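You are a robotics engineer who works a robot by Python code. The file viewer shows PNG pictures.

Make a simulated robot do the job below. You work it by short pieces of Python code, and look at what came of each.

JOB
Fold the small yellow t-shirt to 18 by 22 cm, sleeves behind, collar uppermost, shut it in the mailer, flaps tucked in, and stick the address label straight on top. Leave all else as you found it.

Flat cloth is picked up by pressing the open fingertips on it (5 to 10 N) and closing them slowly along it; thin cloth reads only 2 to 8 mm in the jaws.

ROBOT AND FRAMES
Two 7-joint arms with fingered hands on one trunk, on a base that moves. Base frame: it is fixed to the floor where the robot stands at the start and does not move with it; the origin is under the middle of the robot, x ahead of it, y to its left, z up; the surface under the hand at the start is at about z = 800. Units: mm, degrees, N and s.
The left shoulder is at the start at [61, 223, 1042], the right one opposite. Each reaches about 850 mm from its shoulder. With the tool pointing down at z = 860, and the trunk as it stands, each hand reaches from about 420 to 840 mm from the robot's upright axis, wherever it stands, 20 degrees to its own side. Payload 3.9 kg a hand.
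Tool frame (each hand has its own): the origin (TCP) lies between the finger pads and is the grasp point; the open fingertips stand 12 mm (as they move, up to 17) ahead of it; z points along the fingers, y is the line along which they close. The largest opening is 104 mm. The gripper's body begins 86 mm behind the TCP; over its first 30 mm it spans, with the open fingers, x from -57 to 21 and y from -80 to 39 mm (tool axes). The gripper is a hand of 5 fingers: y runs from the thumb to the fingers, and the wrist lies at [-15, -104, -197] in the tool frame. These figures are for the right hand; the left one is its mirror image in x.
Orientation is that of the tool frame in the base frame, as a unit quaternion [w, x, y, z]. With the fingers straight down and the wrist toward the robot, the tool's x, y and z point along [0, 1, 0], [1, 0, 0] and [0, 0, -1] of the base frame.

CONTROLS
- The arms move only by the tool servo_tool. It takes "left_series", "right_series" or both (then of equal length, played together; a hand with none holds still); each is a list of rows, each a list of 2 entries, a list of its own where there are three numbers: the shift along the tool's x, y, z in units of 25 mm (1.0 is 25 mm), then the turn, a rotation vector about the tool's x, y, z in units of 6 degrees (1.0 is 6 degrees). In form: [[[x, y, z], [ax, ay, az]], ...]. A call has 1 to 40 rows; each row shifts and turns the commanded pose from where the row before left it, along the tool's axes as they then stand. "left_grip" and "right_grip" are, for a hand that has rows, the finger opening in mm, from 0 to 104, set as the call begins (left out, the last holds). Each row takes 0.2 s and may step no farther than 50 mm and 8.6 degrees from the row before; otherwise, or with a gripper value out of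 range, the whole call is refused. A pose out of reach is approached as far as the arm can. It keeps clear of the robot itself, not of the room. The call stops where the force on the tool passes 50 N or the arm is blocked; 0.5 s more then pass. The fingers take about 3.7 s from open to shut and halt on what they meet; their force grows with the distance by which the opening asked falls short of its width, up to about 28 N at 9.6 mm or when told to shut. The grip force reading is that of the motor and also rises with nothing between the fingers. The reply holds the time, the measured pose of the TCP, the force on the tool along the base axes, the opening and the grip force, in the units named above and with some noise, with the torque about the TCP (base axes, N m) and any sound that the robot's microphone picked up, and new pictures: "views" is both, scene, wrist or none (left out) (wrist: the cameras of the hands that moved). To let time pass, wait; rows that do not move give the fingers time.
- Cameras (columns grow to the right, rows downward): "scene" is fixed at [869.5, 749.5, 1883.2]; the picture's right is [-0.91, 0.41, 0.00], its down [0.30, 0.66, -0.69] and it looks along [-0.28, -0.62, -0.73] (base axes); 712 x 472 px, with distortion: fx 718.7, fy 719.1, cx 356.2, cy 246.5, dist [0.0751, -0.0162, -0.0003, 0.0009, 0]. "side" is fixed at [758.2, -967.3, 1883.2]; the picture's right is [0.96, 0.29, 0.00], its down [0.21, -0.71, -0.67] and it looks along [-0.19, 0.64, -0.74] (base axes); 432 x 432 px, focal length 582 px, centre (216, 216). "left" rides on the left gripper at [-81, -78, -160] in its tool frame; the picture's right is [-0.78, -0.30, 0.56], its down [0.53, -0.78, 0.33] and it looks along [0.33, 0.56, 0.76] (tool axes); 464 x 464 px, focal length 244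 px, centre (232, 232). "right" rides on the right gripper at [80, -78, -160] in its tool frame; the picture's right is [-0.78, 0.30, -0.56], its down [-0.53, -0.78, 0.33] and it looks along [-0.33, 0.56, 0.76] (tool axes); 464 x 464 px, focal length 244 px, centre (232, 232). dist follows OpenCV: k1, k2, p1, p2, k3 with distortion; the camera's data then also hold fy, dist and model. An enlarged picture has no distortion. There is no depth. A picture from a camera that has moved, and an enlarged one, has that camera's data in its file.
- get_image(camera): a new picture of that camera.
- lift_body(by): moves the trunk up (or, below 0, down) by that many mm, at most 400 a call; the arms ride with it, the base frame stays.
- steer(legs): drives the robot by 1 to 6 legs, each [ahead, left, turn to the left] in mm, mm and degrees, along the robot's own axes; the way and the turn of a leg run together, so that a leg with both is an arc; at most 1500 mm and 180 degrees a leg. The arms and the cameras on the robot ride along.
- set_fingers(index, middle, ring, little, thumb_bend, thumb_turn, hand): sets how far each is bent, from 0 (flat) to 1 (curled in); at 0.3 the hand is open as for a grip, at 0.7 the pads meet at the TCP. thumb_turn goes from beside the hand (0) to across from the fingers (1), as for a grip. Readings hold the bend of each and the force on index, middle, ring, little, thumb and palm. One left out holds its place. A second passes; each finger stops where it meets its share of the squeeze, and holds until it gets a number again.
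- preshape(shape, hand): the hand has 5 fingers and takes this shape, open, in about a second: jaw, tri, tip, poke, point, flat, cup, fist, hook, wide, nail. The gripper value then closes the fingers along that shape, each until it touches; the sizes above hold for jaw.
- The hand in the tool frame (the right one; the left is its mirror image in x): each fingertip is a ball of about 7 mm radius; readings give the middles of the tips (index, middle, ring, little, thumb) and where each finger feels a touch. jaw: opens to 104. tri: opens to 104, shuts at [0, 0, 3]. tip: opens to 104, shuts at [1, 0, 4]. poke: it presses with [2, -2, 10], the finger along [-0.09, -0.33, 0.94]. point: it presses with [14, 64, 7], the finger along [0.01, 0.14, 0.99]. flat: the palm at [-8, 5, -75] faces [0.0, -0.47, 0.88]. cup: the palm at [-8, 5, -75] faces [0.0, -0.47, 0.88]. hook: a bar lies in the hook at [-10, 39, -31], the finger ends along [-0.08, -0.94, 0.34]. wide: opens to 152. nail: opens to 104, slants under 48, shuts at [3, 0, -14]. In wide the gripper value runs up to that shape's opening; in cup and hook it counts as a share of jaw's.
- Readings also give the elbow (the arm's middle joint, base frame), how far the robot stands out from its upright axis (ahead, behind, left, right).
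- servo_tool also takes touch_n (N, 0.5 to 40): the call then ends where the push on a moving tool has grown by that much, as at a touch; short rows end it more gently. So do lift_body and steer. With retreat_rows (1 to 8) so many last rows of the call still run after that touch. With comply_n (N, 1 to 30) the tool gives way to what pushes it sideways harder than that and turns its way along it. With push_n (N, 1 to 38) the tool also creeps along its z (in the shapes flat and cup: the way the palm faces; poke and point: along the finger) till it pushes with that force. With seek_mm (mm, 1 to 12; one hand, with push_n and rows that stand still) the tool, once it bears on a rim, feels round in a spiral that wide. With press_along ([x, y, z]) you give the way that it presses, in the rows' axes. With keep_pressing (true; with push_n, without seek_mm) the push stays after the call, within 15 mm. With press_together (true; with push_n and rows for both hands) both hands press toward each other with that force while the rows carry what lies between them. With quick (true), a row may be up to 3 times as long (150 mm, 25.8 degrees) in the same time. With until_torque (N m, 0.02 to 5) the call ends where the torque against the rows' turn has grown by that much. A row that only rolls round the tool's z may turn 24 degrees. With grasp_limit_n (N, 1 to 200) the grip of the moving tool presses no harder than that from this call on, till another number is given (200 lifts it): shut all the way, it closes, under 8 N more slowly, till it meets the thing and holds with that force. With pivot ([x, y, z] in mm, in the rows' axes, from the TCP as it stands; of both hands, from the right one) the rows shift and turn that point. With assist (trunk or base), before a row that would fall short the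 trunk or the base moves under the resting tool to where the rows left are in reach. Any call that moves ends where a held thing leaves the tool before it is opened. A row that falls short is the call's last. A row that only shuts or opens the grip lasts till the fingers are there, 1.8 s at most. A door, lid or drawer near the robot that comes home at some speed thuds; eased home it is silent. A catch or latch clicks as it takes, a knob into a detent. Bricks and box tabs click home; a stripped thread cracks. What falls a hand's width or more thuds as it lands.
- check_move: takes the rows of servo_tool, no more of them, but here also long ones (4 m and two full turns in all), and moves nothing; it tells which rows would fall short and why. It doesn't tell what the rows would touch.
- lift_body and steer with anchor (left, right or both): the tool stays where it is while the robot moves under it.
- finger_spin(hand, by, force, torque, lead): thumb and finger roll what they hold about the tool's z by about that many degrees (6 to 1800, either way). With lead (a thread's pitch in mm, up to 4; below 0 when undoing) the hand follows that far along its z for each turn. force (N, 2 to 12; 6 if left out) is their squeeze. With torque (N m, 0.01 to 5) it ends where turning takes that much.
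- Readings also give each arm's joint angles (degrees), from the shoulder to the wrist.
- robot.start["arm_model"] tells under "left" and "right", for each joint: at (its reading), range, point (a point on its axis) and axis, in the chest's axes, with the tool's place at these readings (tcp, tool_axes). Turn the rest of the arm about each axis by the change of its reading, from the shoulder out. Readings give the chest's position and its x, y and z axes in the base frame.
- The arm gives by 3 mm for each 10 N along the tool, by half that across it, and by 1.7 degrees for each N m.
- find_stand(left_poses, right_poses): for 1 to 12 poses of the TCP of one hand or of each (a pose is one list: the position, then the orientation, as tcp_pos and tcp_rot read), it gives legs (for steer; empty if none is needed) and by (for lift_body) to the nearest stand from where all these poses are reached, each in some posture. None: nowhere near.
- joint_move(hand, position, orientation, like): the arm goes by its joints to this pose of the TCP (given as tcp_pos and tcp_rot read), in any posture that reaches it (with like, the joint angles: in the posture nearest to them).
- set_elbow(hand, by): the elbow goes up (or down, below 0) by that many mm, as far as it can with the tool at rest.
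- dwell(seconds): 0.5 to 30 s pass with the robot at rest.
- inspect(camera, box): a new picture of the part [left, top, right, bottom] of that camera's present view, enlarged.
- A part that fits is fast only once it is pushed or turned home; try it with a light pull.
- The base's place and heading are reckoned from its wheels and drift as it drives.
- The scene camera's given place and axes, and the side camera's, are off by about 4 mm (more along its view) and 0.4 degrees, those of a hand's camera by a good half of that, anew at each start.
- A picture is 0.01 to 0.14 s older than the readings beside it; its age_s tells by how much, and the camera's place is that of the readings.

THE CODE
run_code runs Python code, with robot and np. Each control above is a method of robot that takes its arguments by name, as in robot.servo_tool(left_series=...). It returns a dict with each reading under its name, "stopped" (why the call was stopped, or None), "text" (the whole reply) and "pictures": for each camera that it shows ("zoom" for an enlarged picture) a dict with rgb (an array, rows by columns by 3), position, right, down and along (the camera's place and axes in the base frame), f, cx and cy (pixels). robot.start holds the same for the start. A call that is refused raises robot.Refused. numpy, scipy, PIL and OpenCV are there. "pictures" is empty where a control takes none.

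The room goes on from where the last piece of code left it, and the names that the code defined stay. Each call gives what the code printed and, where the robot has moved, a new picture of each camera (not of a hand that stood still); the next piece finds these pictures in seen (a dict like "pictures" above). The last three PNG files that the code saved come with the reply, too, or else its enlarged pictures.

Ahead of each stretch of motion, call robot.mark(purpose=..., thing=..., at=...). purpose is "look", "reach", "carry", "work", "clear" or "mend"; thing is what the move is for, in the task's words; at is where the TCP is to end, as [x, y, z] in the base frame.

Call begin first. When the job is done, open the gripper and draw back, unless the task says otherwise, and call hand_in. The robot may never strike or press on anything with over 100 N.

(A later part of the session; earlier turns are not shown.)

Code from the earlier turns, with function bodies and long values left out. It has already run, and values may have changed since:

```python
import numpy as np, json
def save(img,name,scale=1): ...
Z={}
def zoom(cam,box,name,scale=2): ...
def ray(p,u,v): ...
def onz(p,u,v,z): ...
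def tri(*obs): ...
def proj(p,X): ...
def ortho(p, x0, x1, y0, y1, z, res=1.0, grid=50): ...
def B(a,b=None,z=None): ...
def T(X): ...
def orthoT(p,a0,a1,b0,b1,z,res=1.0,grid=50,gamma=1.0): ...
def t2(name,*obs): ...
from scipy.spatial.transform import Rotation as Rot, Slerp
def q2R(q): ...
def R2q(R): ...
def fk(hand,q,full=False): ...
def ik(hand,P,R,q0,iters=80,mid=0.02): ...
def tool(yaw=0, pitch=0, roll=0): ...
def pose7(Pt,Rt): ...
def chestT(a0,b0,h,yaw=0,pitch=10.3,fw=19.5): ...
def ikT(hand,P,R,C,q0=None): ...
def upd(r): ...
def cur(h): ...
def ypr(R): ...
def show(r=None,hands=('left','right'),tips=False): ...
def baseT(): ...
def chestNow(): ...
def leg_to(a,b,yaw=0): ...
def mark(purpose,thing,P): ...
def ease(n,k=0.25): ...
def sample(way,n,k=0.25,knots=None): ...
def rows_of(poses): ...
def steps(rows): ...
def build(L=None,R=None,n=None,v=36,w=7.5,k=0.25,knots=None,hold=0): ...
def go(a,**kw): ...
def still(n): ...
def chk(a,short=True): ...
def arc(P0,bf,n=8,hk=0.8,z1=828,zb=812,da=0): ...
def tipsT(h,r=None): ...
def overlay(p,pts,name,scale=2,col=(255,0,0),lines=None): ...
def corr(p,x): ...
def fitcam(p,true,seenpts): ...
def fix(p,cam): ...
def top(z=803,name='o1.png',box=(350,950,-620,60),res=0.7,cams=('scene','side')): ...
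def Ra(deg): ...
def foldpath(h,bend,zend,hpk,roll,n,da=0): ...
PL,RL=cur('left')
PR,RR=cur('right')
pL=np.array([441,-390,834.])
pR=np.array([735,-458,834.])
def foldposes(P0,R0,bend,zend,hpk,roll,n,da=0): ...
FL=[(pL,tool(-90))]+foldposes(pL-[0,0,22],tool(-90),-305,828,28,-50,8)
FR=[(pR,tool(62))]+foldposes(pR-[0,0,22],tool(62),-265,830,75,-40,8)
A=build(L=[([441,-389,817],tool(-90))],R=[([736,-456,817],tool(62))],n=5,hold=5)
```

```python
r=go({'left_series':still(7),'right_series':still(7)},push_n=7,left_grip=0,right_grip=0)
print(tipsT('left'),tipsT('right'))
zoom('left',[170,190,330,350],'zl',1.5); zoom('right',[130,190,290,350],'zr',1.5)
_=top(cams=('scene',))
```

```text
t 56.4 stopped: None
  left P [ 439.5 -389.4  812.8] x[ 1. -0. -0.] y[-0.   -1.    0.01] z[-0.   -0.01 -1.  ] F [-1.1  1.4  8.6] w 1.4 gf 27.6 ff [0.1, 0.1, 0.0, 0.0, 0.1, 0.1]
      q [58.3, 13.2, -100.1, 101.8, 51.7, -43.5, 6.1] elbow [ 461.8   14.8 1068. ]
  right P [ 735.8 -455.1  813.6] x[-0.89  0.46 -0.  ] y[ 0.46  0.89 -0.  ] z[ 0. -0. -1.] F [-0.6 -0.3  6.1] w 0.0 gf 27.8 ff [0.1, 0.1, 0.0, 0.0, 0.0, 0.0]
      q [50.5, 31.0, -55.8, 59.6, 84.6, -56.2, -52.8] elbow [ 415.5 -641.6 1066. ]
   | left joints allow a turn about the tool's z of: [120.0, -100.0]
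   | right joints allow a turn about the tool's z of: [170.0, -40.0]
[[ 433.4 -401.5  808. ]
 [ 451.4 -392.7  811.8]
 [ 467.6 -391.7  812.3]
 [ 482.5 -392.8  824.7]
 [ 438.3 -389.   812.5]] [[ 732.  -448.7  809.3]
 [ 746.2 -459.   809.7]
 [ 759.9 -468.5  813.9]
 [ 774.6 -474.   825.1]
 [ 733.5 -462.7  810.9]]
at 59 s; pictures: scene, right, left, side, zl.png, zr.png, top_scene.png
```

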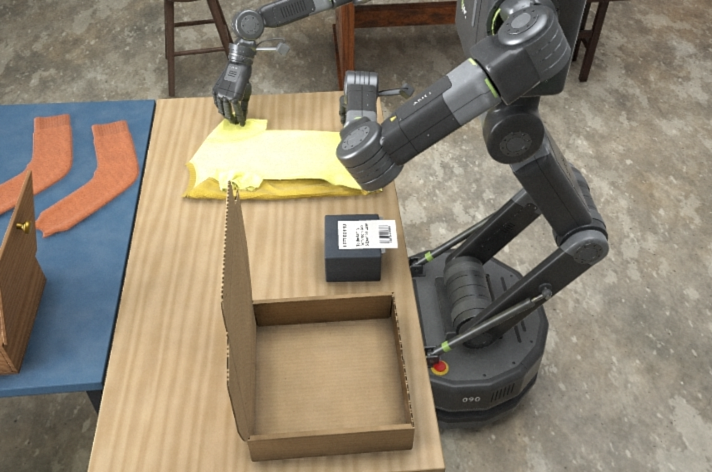

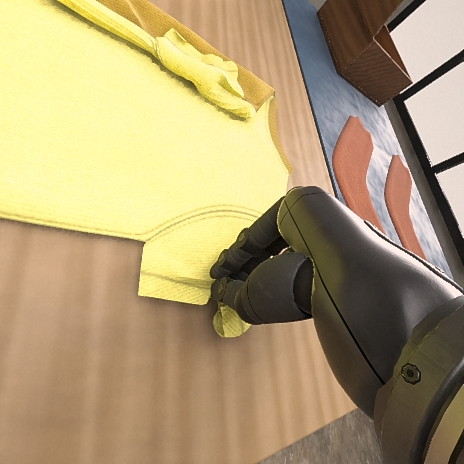

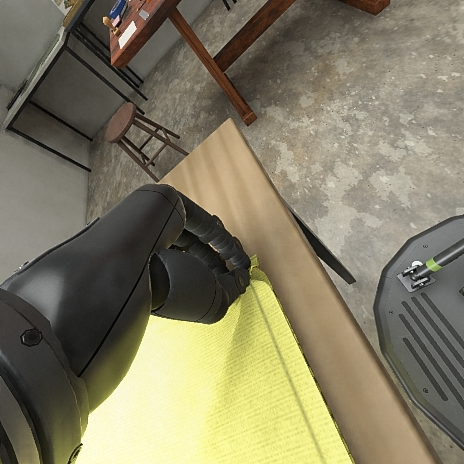

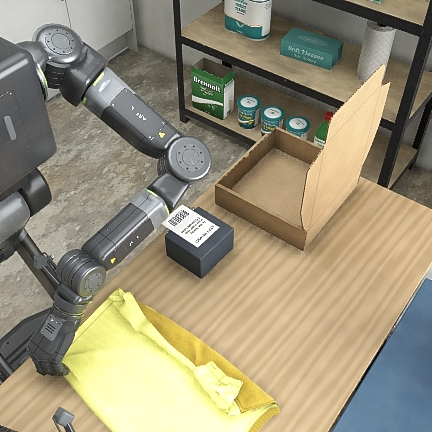

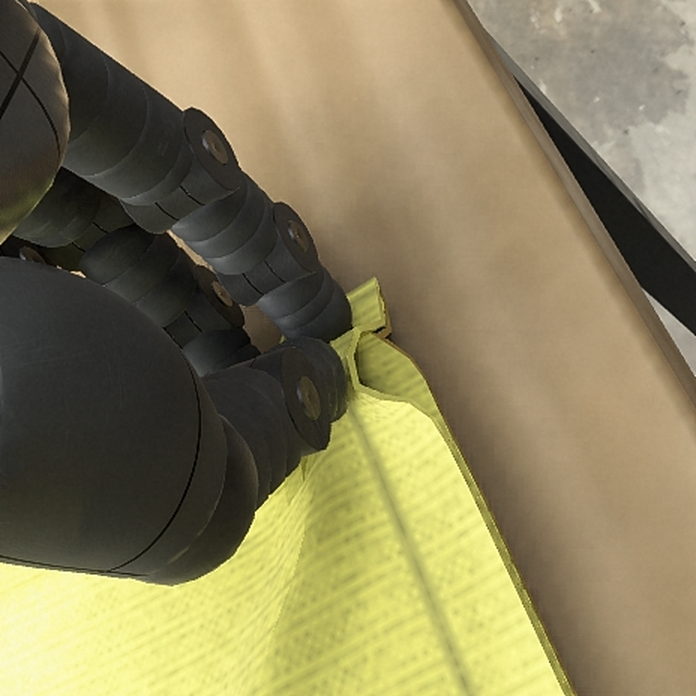

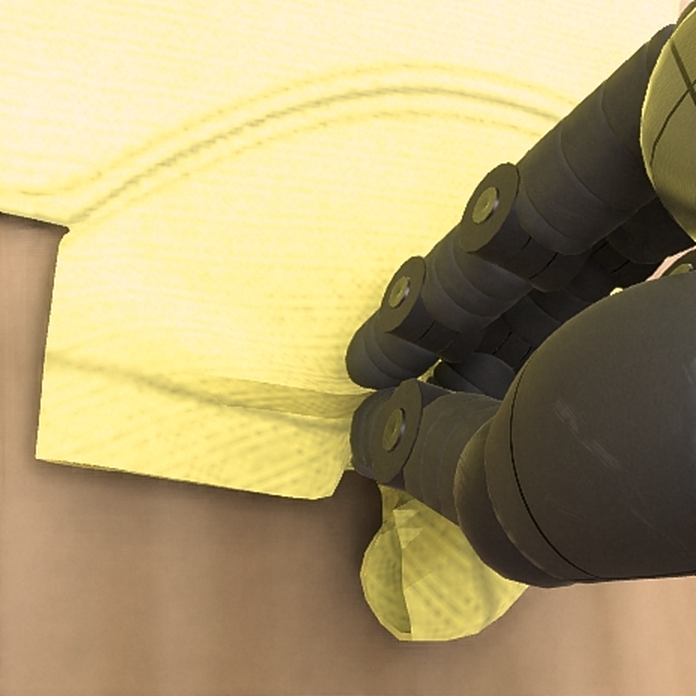

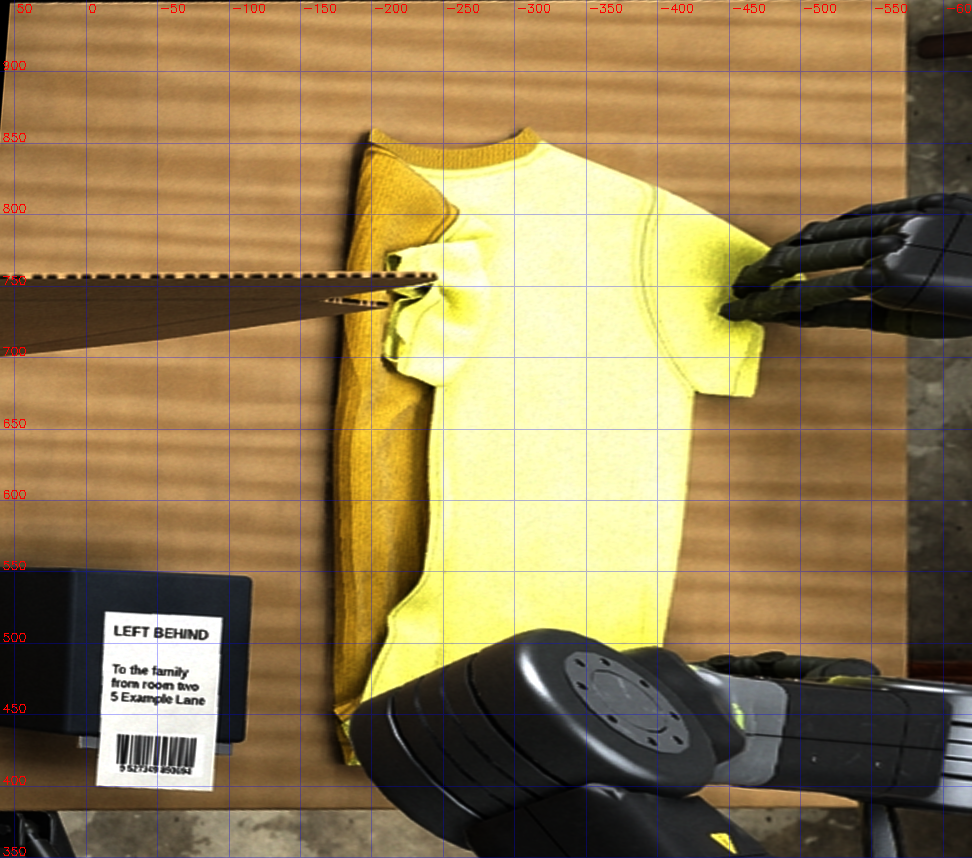

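```python
PL,RL=cur('left');PR,RR=cur('right')
FL=foldposes(PL,RL,-322,829,21,-35,18); FR=foldposes(PR,RR,-290,836,64,-42,18,da=0)
for i in (9,11,12,13,14,18): print(i,FL[i][0],FR[i][0])
A={'left_series':rows_of(FL),'right_series':rows_of(FR)}
chk(A)
mark('work','small yellow t-shirt',[736,-290,836])
r=go({k:v[:12] for k,v in A.items()})
_=top()
```

```text
9 [ 439.5 -355.7  841.9] [ 735.8 -372.5  888.8]
11 [ 439.5 -341.2  843.3] [ 735.8 -337.1  887.4]
12 [ 439.5 -334.9  842.4] [ 735.8 -321.6  882.1]
13 [ 439.5 -329.6  840.5] [ 735.8 -308.6  873.9]
14 [ 439.5 -325.6  837.6] [ 735.8 -298.9  863.7]
18 [ 439.5 -322.   829. ] [ 735.8 -290.   836. ]
{'left_series': (18, array([7.8, 3.8])), 'right_series': (18, array([18.6,  4.6]))} every row is in reach
t 66.0 stopped: None
  left P [ 441.5 -334.9  838.9] x[ 1.   -0.    0.01] y[-0.   -0.88  0.47] z[ 0.   -0.47 -0.88] F [ 0.1  0.1 -0.1] w 0.0 gf 28.2 ff [0.0, 0.0, 0.0, 0.0, 0.0, 0.1]
      q [62.0, 32.7, -112.4, 108.7, 63.8, -0.3, -12.5] elbow [ 438.3  120.2 1101. ]
  right P [ 736.9 -321.5  878.1] x[-0.88  0.39 -0.26] y[ 0.47  0.73 -0.5 ] z[-0.   -0.56 -0.83] F [-0.1 -0.4 -0.1] w 0.0 gf 27.8 ff [0.1, 0.1, 0.0, 0.1, 0.1, 0.0]
      q [67.1, 7.6, -75.1, 59.8, 51.6, -77.7, -16.0] elbow [ 489.4 -511.4 1118. ]
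   | left joints allow a turn about the tool's z of: [140.0, 0.0]
   | right joints allow a turn about the tool's z of: [110.0, -30.0]
at 66 s; pictures: scene, right, left, side, top_scene.png, top_side.png
```

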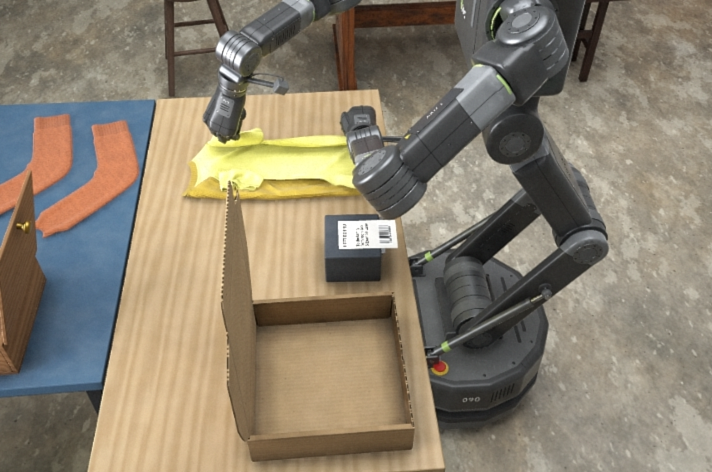

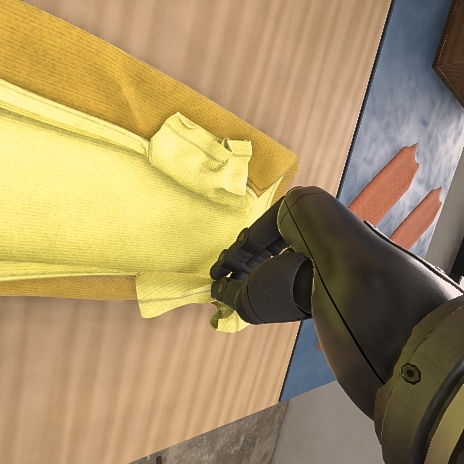

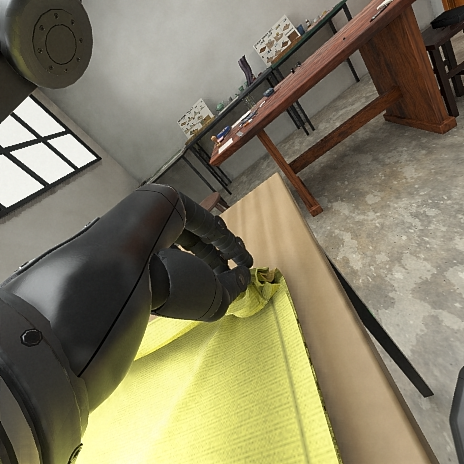

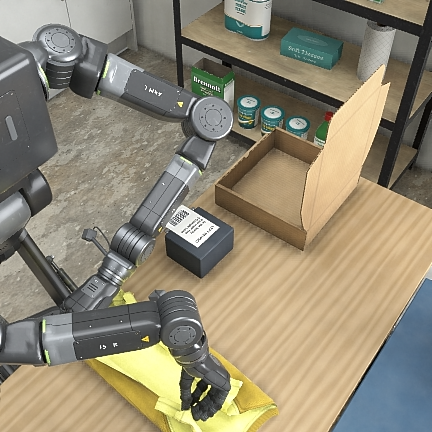

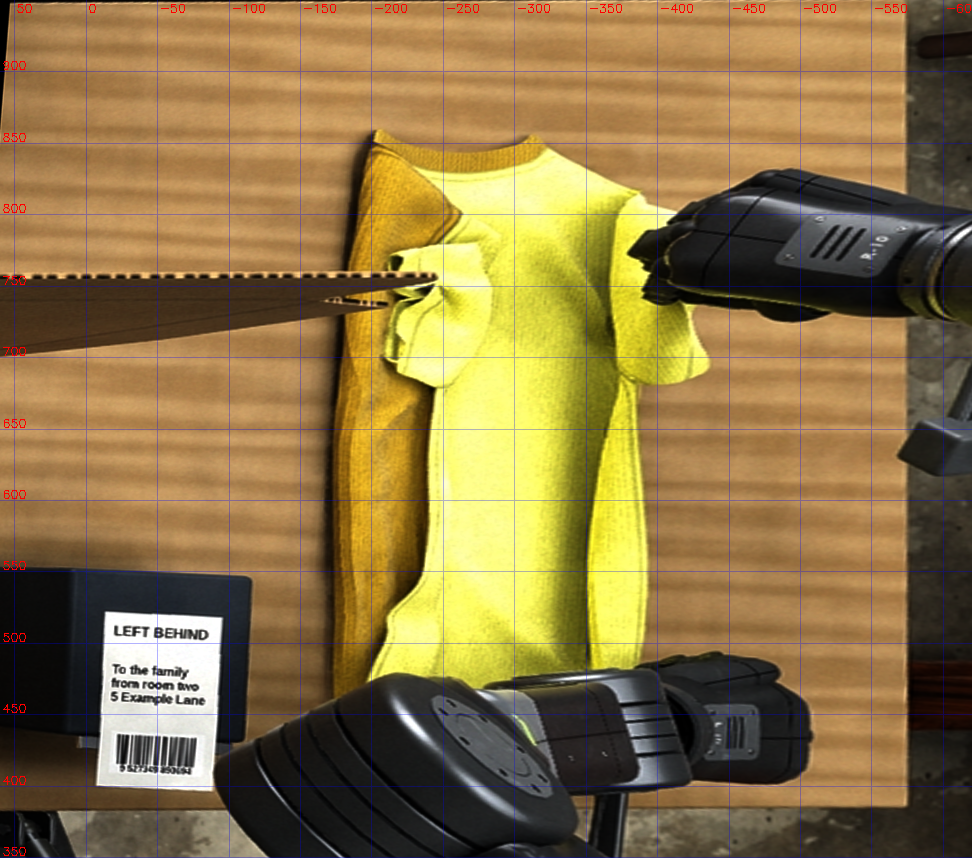

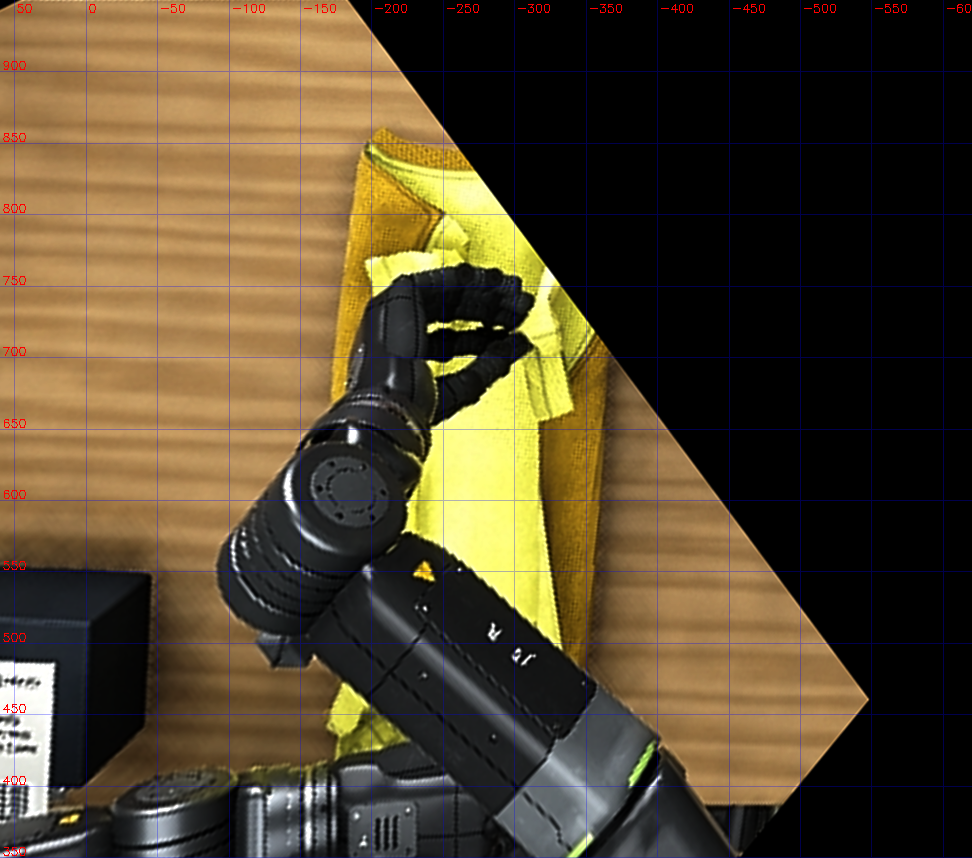

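```python
PL,RL=cur('left');PR,RR=cur('right')
A=build(L=[([441,-327,835],Ra(-4)@RL),([441,-323,828],Ra(-7)@RL)],R=[([738,-306,862],Ra(-7)@RR),([740,-298,836],Ra(-12)@RR)],n=7,knots=[0,1,2])
chk(A)
r=go(A)
_=top()
```

```text
{'left_series': (7, array([3.1, 1.5])), 'right_series': (7, array([9.6, 2.5]))} every row is in reach
t 68.7 stopped: None
  left P [ 440.1 -322.5  828.6] x[ 1.   -0.    0.01] y[-0.01 -0.82  0.58] z[ 0.01 -0.58 -0.82] F [0.3 0.1 0.3] w 0.0 gf 27.8 ff [0.1, 0.0, 0.0, 0.0, 0.0, 0.1]
      q [66.1, 31.6, -123.7, 104.7, 59.9, 17.3, -8.0] elbow [ 448.2  116.3 1115. ]
  right P [ 739.3 -298.3  836.3] x[-0.88  0.32 -0.34] y[ 0.47  0.61 -0.64] z[ 0.   -0.72 -0.69] F [-0.3  0.1  0.2] w 0.0 gf 27.8 ff [0.1, 0.0, 0.1, 0.0, 0.0, 0.0]
      q [66.4, -7.7, -81.4, 37.6, 45.4, -76.2, -18.6] elbow [ 483.3 -424.3 1115. ]
   | left joints allow a turn about the tool's z of: [170.0, -10.0]
   | right joints allow a turn about the tool's z of: [70.0, -10.0]
at 70 s; pictures: scene, right, left, side, top_scene.png, top_side.png
```

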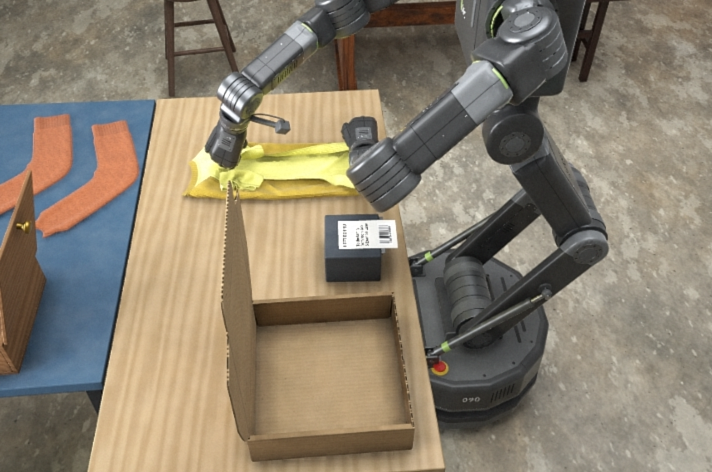

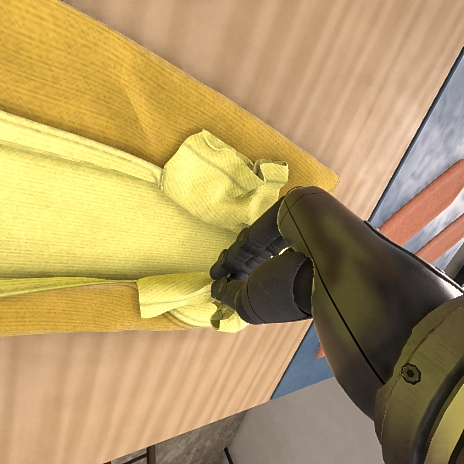

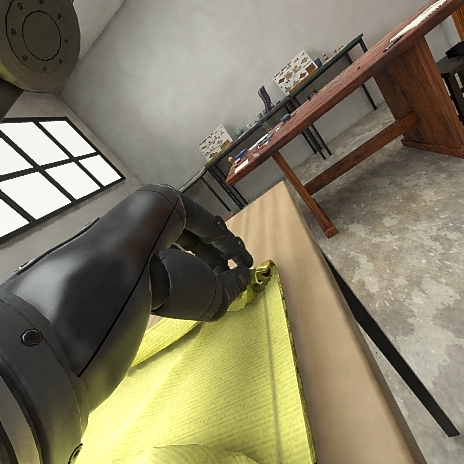

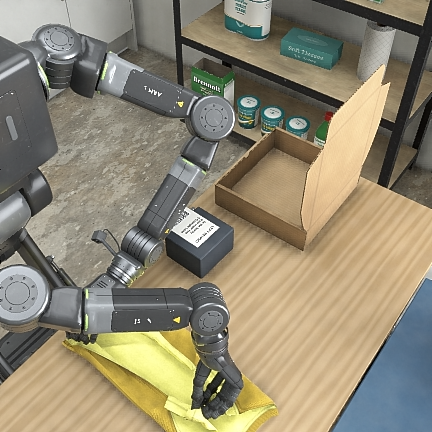

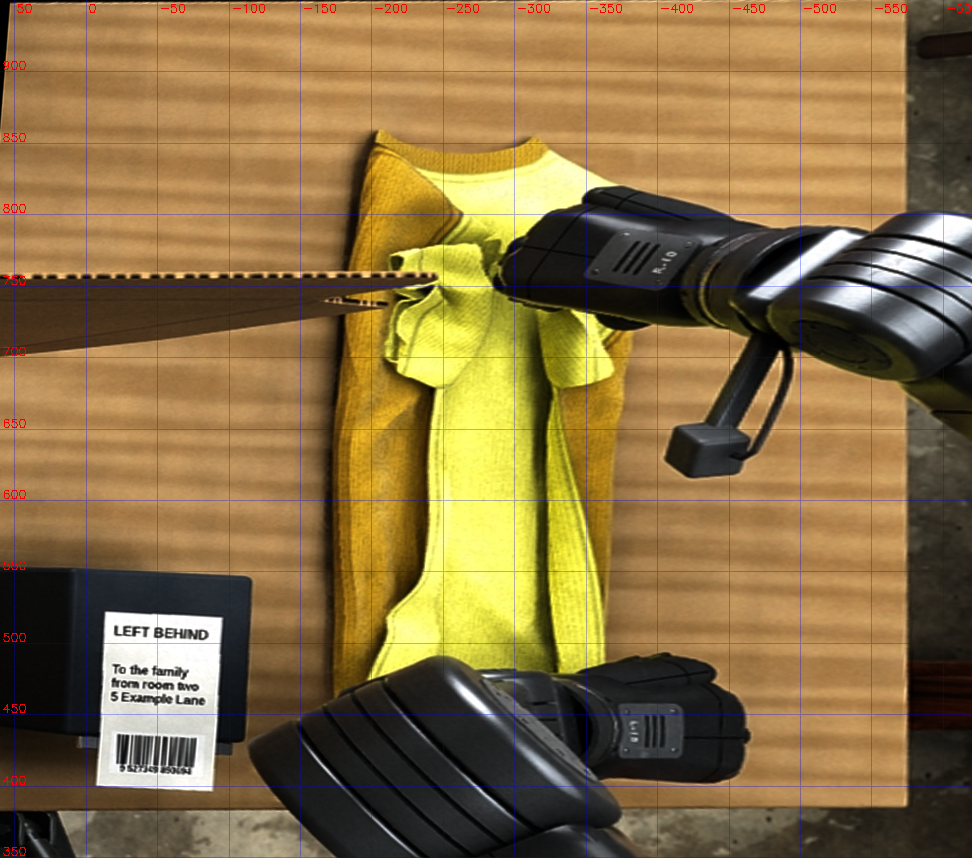

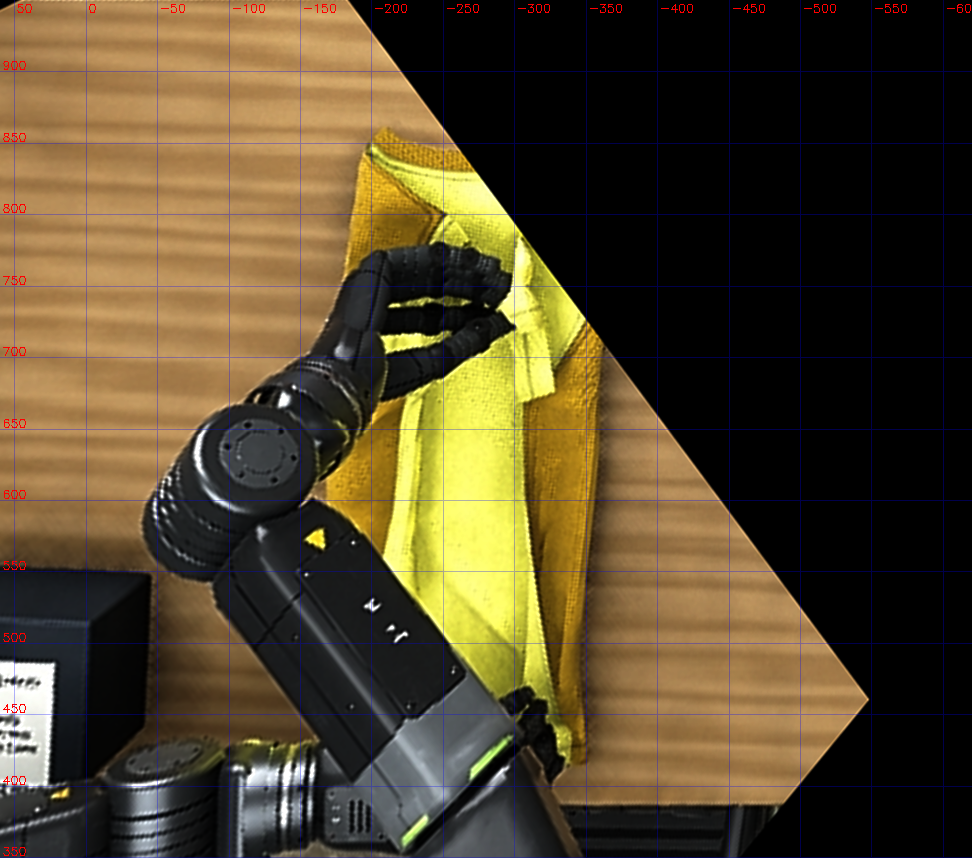

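```python
PL,RL=cur('left');PR,RR=cur('right')
r=go(build(L=[([440,-314,828],RL)],R=[([738,-289,838],RR)],n=2,k=0))
PL,RL=cur('left');PR,RR=cur('right')
mark('clear','small yellow t-shirt',[735,-300,915])
A=build(L=[(PL+[0,16,22],RL),([500,-215,915],Ra(-12)@tool(-60))],R=[(PR+[-3,12,22],Ra(4)@RR),([735,-300,915],Ra(-18)@tool(45))],n=9,knots=[0,1,3.2],k=0.15)
A={k:still(3)+v for k,v in A.items()}
chk(A)
r=go(A,left_grip=26,right_grip=26)
_=top()
```

```text
t 70.7 stopped: None
  left P [ 440.8 -313.7  827.9] x[ 1.   -0.    0.01] y[-0.01 -0.82  0.58] z[ 0.01 -0.58 -0.82] F [ 0.4 -0.1 -0.1] w 0.0 gf 27.1 ff [0.0, 0.1, 0.0, 0.0, 0.0, 0.1]
      q [67.0, 32.4, -125.1, 104.9, 58.9, 18.7, -6.9] elbow [ 447.5  121.4 1119. ]
  right P [ 738.2 -288.7  837.9] x[-0.88  0.32 -0.34] y[ 0.47  0.61 -0.64] z[ 0.   -0.72 -0.69] F [-0.  -0.2  0.1] w 0.0 gf 27.8 ff [0.0, 0.0, 0.0, 0.0, 0.0, 0.0]
      q [66.6, -9.4, -81.3, 35.8, 45.2, -76.1, -18.7] elbow [ 481.7 -414.2 1117. ]
   | left joints allow a turn about the tool's z of: [190.0, -10.0]
   | right joints allow a turn about the tool's z of: [70.0, -10.0]
{'left_series': (12, array([27.8,  7. ])), 'right_series': (12, array([12.8,  5.5]))} every row is in reach
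t 74.9 stopped: None
  left P [ 499.5 -215.8  914.4] x[ 0.87  0.49 -0.11] y[ 0.5  -0.85  0.19] z[ 0.   -0.21 -0.98] F [-0.   0.1  0.3] w 26.2 gf 0.0 ff [0.0, 0.1, 0.0, 0.0, 0.1, 0.1]
      q [45.2, 51.5, -72.4, 128.0, 50.7, -43.6, 16.8] elbow [ 349.4  203.8 1091. ]
  right P [ 734.5 -300.5  915.5] x[-0.71  0.67 -0.22] y[ 0.71  0.67 -0.22] z[-0.   -0.32 -0.95] F [0.2 0.1 0.1] w 26.7 gf 0.0 ff [0.0, 0.1, 0.0, 0.0, 0.1, 0.0]
      q [67.6, 16.0, -74.3, 75.6, 50.2, -71.3, 8.8] elbow [ 484.4 -559.  1123. ]
   | left joints allow a turn about the tool's z of: [210.0, -80.0]
   | right joints allow a turn about the tool's z of: [110.0, -60.0]
at 75 s; pictures: scene, right, left, side, top_scene.png, top_side.png
```

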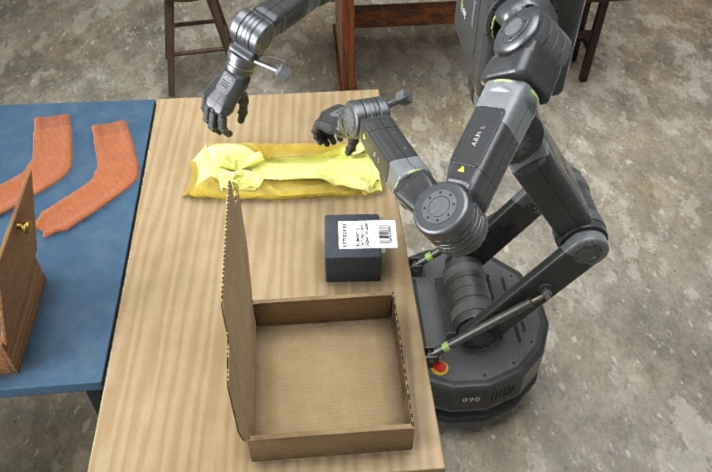

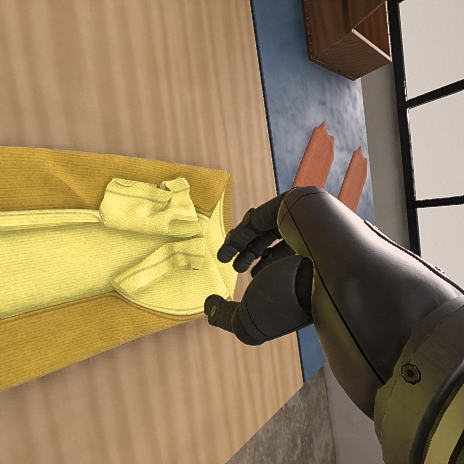

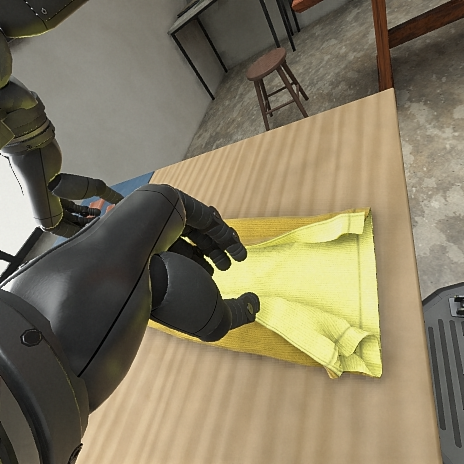

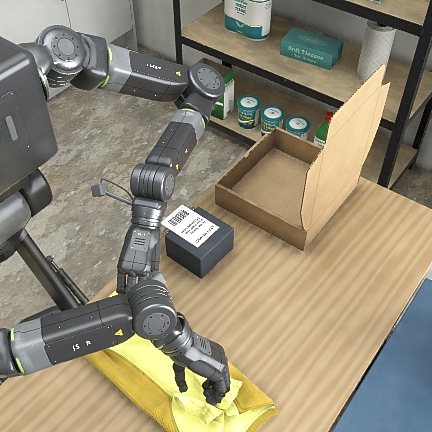

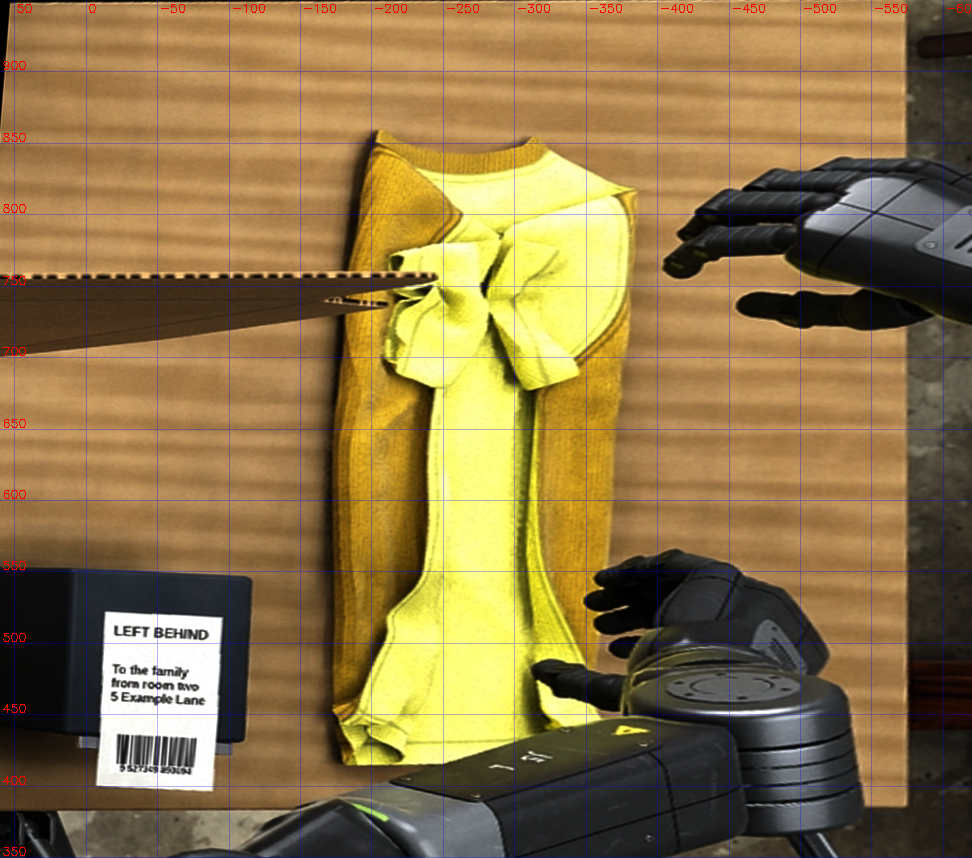

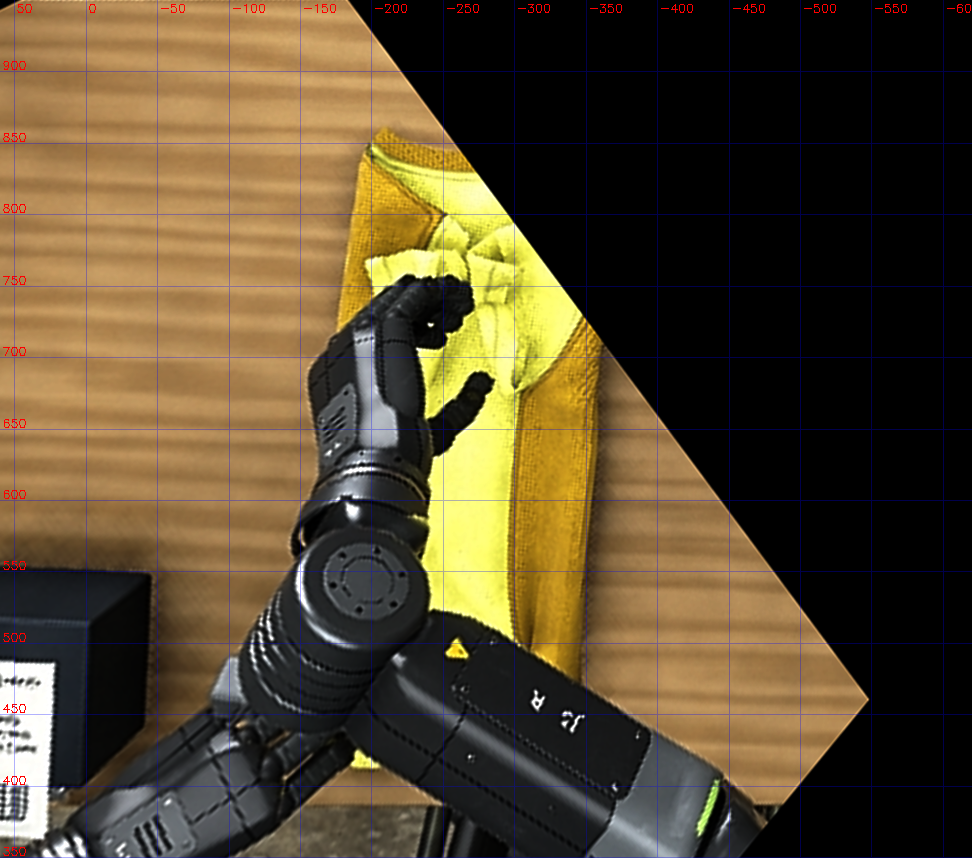

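```python
zoom('right',[80,140,280,340],'zr',2); zoom('left',[220,190,420,390],'zl',2); zoom('scene',[175,125,395,215],'zs',2)
```

```text
at 75 s; pictures: zr.png, zl.png, zs.png
```

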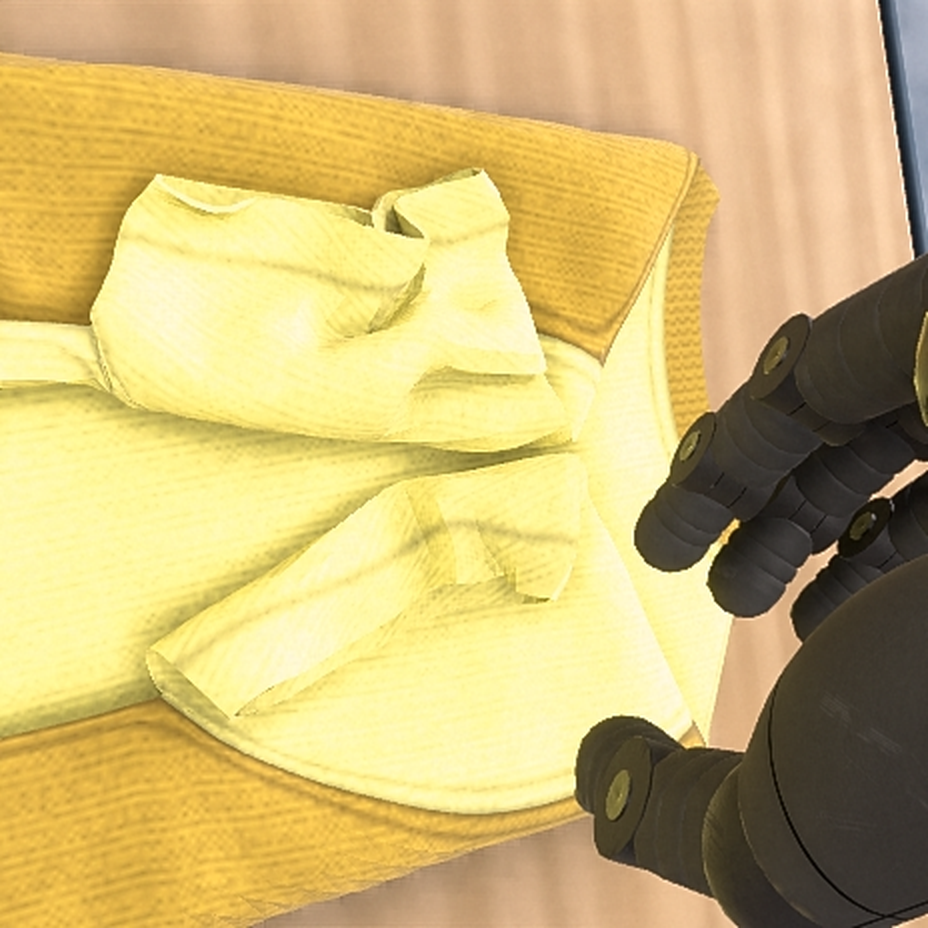

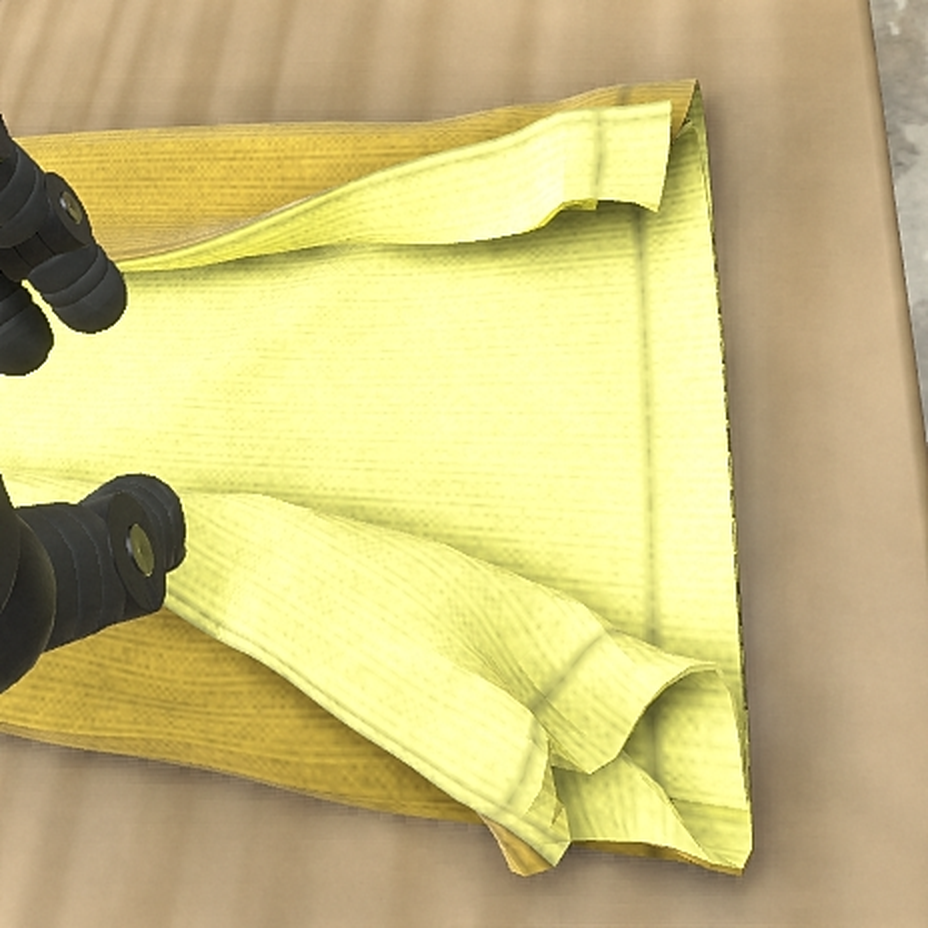

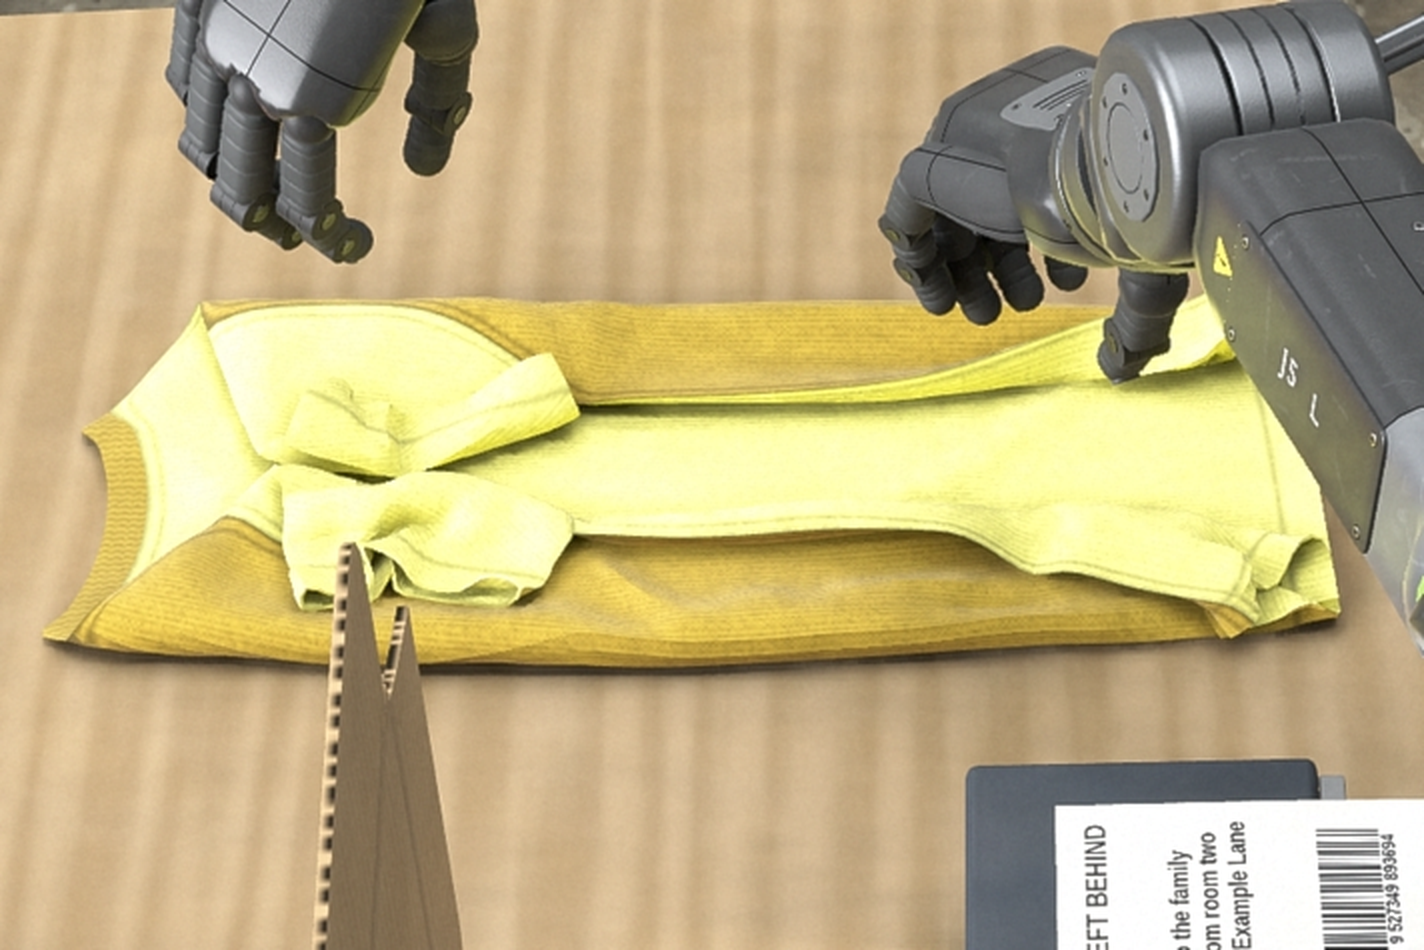

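```python
zl,zr,zs=Z['zl'],Z['zr'],fix(Z['zs'],'scene')
t2('R corner',(zr,694/2,724/2),(zs,204/2,305/2))
t2('L corner',(zr,693/2,155/2),(zs,72/2,638/2))
t2('L collar tip',(zr,719/2,192/2),(zs,44/2,637/2))
t2('L shoulder pt',(zr,603/2,362/2),(zs,221/2,519/2))
t2('L sleeve tip',(zr,483/2,171/2),(zs,301/2,598/2))
t2('R cuff corner',(zr,232/2,718/2),(zs,551/2,353/2))
t2('R sleeve apex',(zr,583/2,457/2),(zs,290/2,452/2))
t2('hem L',(zl,742/2,873/2),(zs,1337/2,616/2))
print('hem R',T(onz(zl,697/2,82/2,808)),'hem mid',T(onz(zl,728/2,450/2,802)))
def hand(yaw,out,side,pitch=0):
    # out: lean of the wrist toward the little-finger side
    return tool(yaw)@Rot.from_euler('y',(out if side=='right' else -out),degrees=True).as_matrix()@Rot.from_euler('x',-pitch,degrees=True).as_matrix()
def Rb(deg): return Rot.from_euler('y',-deg,degrees=True).as_matrix()   # fingers swing toward +a for deg>0
CAM={'left':np.array([-81,-78,-160.]),'right':np.array([80,-78,-160.])}; WR={'left':np.array([15,-104,-197.]),'right':np.array([-15,-104,-197.])}
for yl,ol,yr,orr in [(-25,6,0,8),(-30,4,5,6),(-20,8,0,10),(-25,0,0,0)]:
    RL=hand(yl,ol,'left');RR=hand(yr,orr,'right'); pl=np.array([829,-210,845.]);pr=np.array([803,-350,845.])
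    print(yl,ol,yr,orr,pl+RL@CAM['left'],pr+RR@CAM['right'],pl+RL@WR['left'],pr+RR@WR['right'])
    chk(build(L=[([700,-160,905],hand(yl-10,ol,'left')),(pl,RL)],R=[([770,-365,900],hand(yr+12,orr,'right')),(pr,RR)]))
```

```text
R corner T [ 809.7 -360.   817.9] err [3.6, 3.6]
L corner T [ 847.2 -198.4  806.7] err [1.2, 1.2]
L collar tip T [ 859.7 -208.4  800. ] err [0.0, 0.0]
L shoulder pt T [ 800.5 -254.1  809.5] err [0.3, 0.3]
L sleeve tip T [ 769.1 -202.5  816.6] err [0.4, 0.4]
R cuff corner T [ 684.3 -311.2  830. ] err [0.4, 0.4]
R sleeve apex T [ 778.2 -275.9  822.1] err [2.3, 2.3]
hem L T [ 415.  -177.7  805.1] err [1.6, 1.6]
hem R [ 416.7 -349.6  808. ] hem mid [ 413.4 -256.6  802. ]
-25 6 0 8 [ 731.3 -234.9 1012.6] [ 725.  -293.  1014.6] [ 749.8 -133.9 1039.4] [ 699.  -392.3 1038. ]
{'left_series': (14, array([33.2,  4.2])), 'right_series': (14, array([19.2,  5.3]))} every row is in reach
-30 4 5 6 [ 726.6 -231.3 1010.3] [ 719.8 -294.2 1012.5] [ 753.3 -133.1 1040.5] [ 702.5 -394.4 1039.4]
{'left_series': (14, array([33.2,  3.5])), 'right_series': (14, array([18.5,  4.8]))} every row is in reach
-20 8 0 10 [ 735.9 -237.8 1014.7] [ 725.  -299.  1016.5] [ 745.7 -134.7 1038. ] [ 699.  -399.  1036.4]
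{'left_series': (14, array([33.2,  4.9])), 'right_series': (14, array([19.5,  5.4]))} every row is in reach
-25 0 0 0 [ 724.1 -250.4 1005. ] [ 725. -270. 1005.] [ 741.1 -152.5 1042. ] [ 699. -365. 1042.]
{'left_series': (14, array([33.2,  4.4])), 'right_series': (14, array([18.7,  4.9]))} every row is in reach
at 75 s; pictures: scene, side
```

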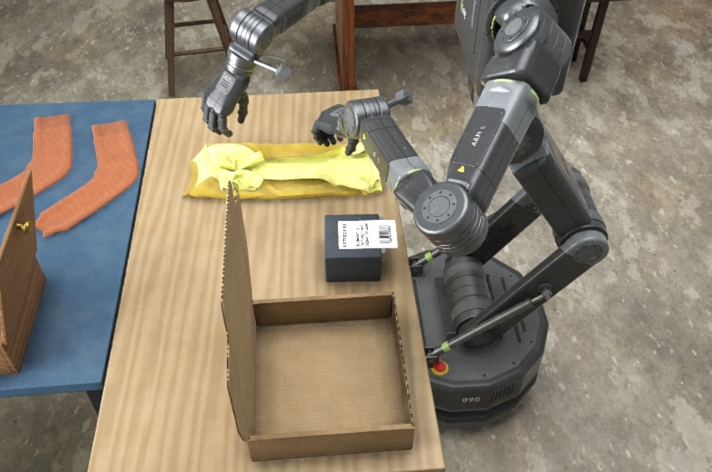

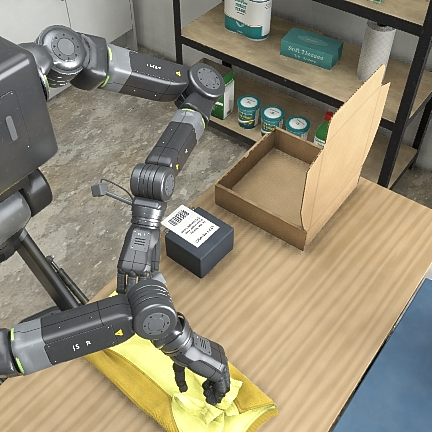

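```python
RLs=hand(-30,6,'left');RRs=hand(5,8,'right')
pl=np.array([823,-213,846.]);pr=np.array([799,-346,846.])
A=build(L=[([720,-180,905],hand(-42,6,'left')),(pl,RLs)],R=[([775,-352,900],hand(18,8,'right')),(pr,RRs)])
chk(A)
mark('reach','small yellow t-shirt',[823,-213,814])
r=go(A,left_grip=35,right_grip=35)
for h in ('left','right'):
    t=tipsT(h); g=t.copy(); g[:,2]=804; print(h,t)
    p=zoom(h,[130,150,350,370] if h=='left' else [110,150,330,370],'z'+h); overlay(p,g,'z'+h+'.png')
```

```text
{'left_series': (13, array([35. ,  3.3])), 'right_series': (13, array([19.1,  5.1]))} every row is in reach
t 78.7 stopped: None
  left P [ 822.7 -211.8  844.8] x[ 0.5   0.86 -0.11] y[ 0.87 -0.5  -0.01] z[-0.06 -0.09 -0.99] F [ 0.1 -0.1  0.2] w 35.0 gf 0.2 ff [0.0, 0.0, 0.0, 0.0, 0.0, 0.1]
      q [63.3, 11.3, -69.2, 43.5, 68.1, -43.8, -1.2] elbow [ 482.6    4.3 1100. ]
  right P [ 799.6 -345.8  845.2] x[-0.09  0.99  0.14] y[ 1.    0.09 -0.  ] z[-0.01  0.14 -0.99] F [-0.1 -0.4  0.4] w 35.0 gf 0.1 ff [0.1, 0.1, 0.1, 0.0, 0.0, 0.1]
      q [54.5, 17.9, -61.7, 64.3, 35.9, -53.4, 41.9] elbow [ 449.3 -570.7 1064. ]
   | left joints allow a turn about the tool's z of: [20.0, -70.0]
   | right joints allow a turn about the tool's z of: [70.0, -60.0]
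left [[ 840.9 -230.4  841.7]
 [ 848.9 -214.6  839.1]
 [ 856.8 -200.9  840.9]
 [ 867.2 -187.2  852. ]
 [ 800.7 -199.5  842.4]]
right [[ 823.9 -337.3  842.9]
 [ 825.6 -354.   839.9]
 [ 828.3 -370.7  841.5]
 [ 830.9 -387.6  851.3]
 [ 774.5 -348.   842. ]]
at 79 s; pictures: scene, right, left, side, zleft.png, zright.png
```

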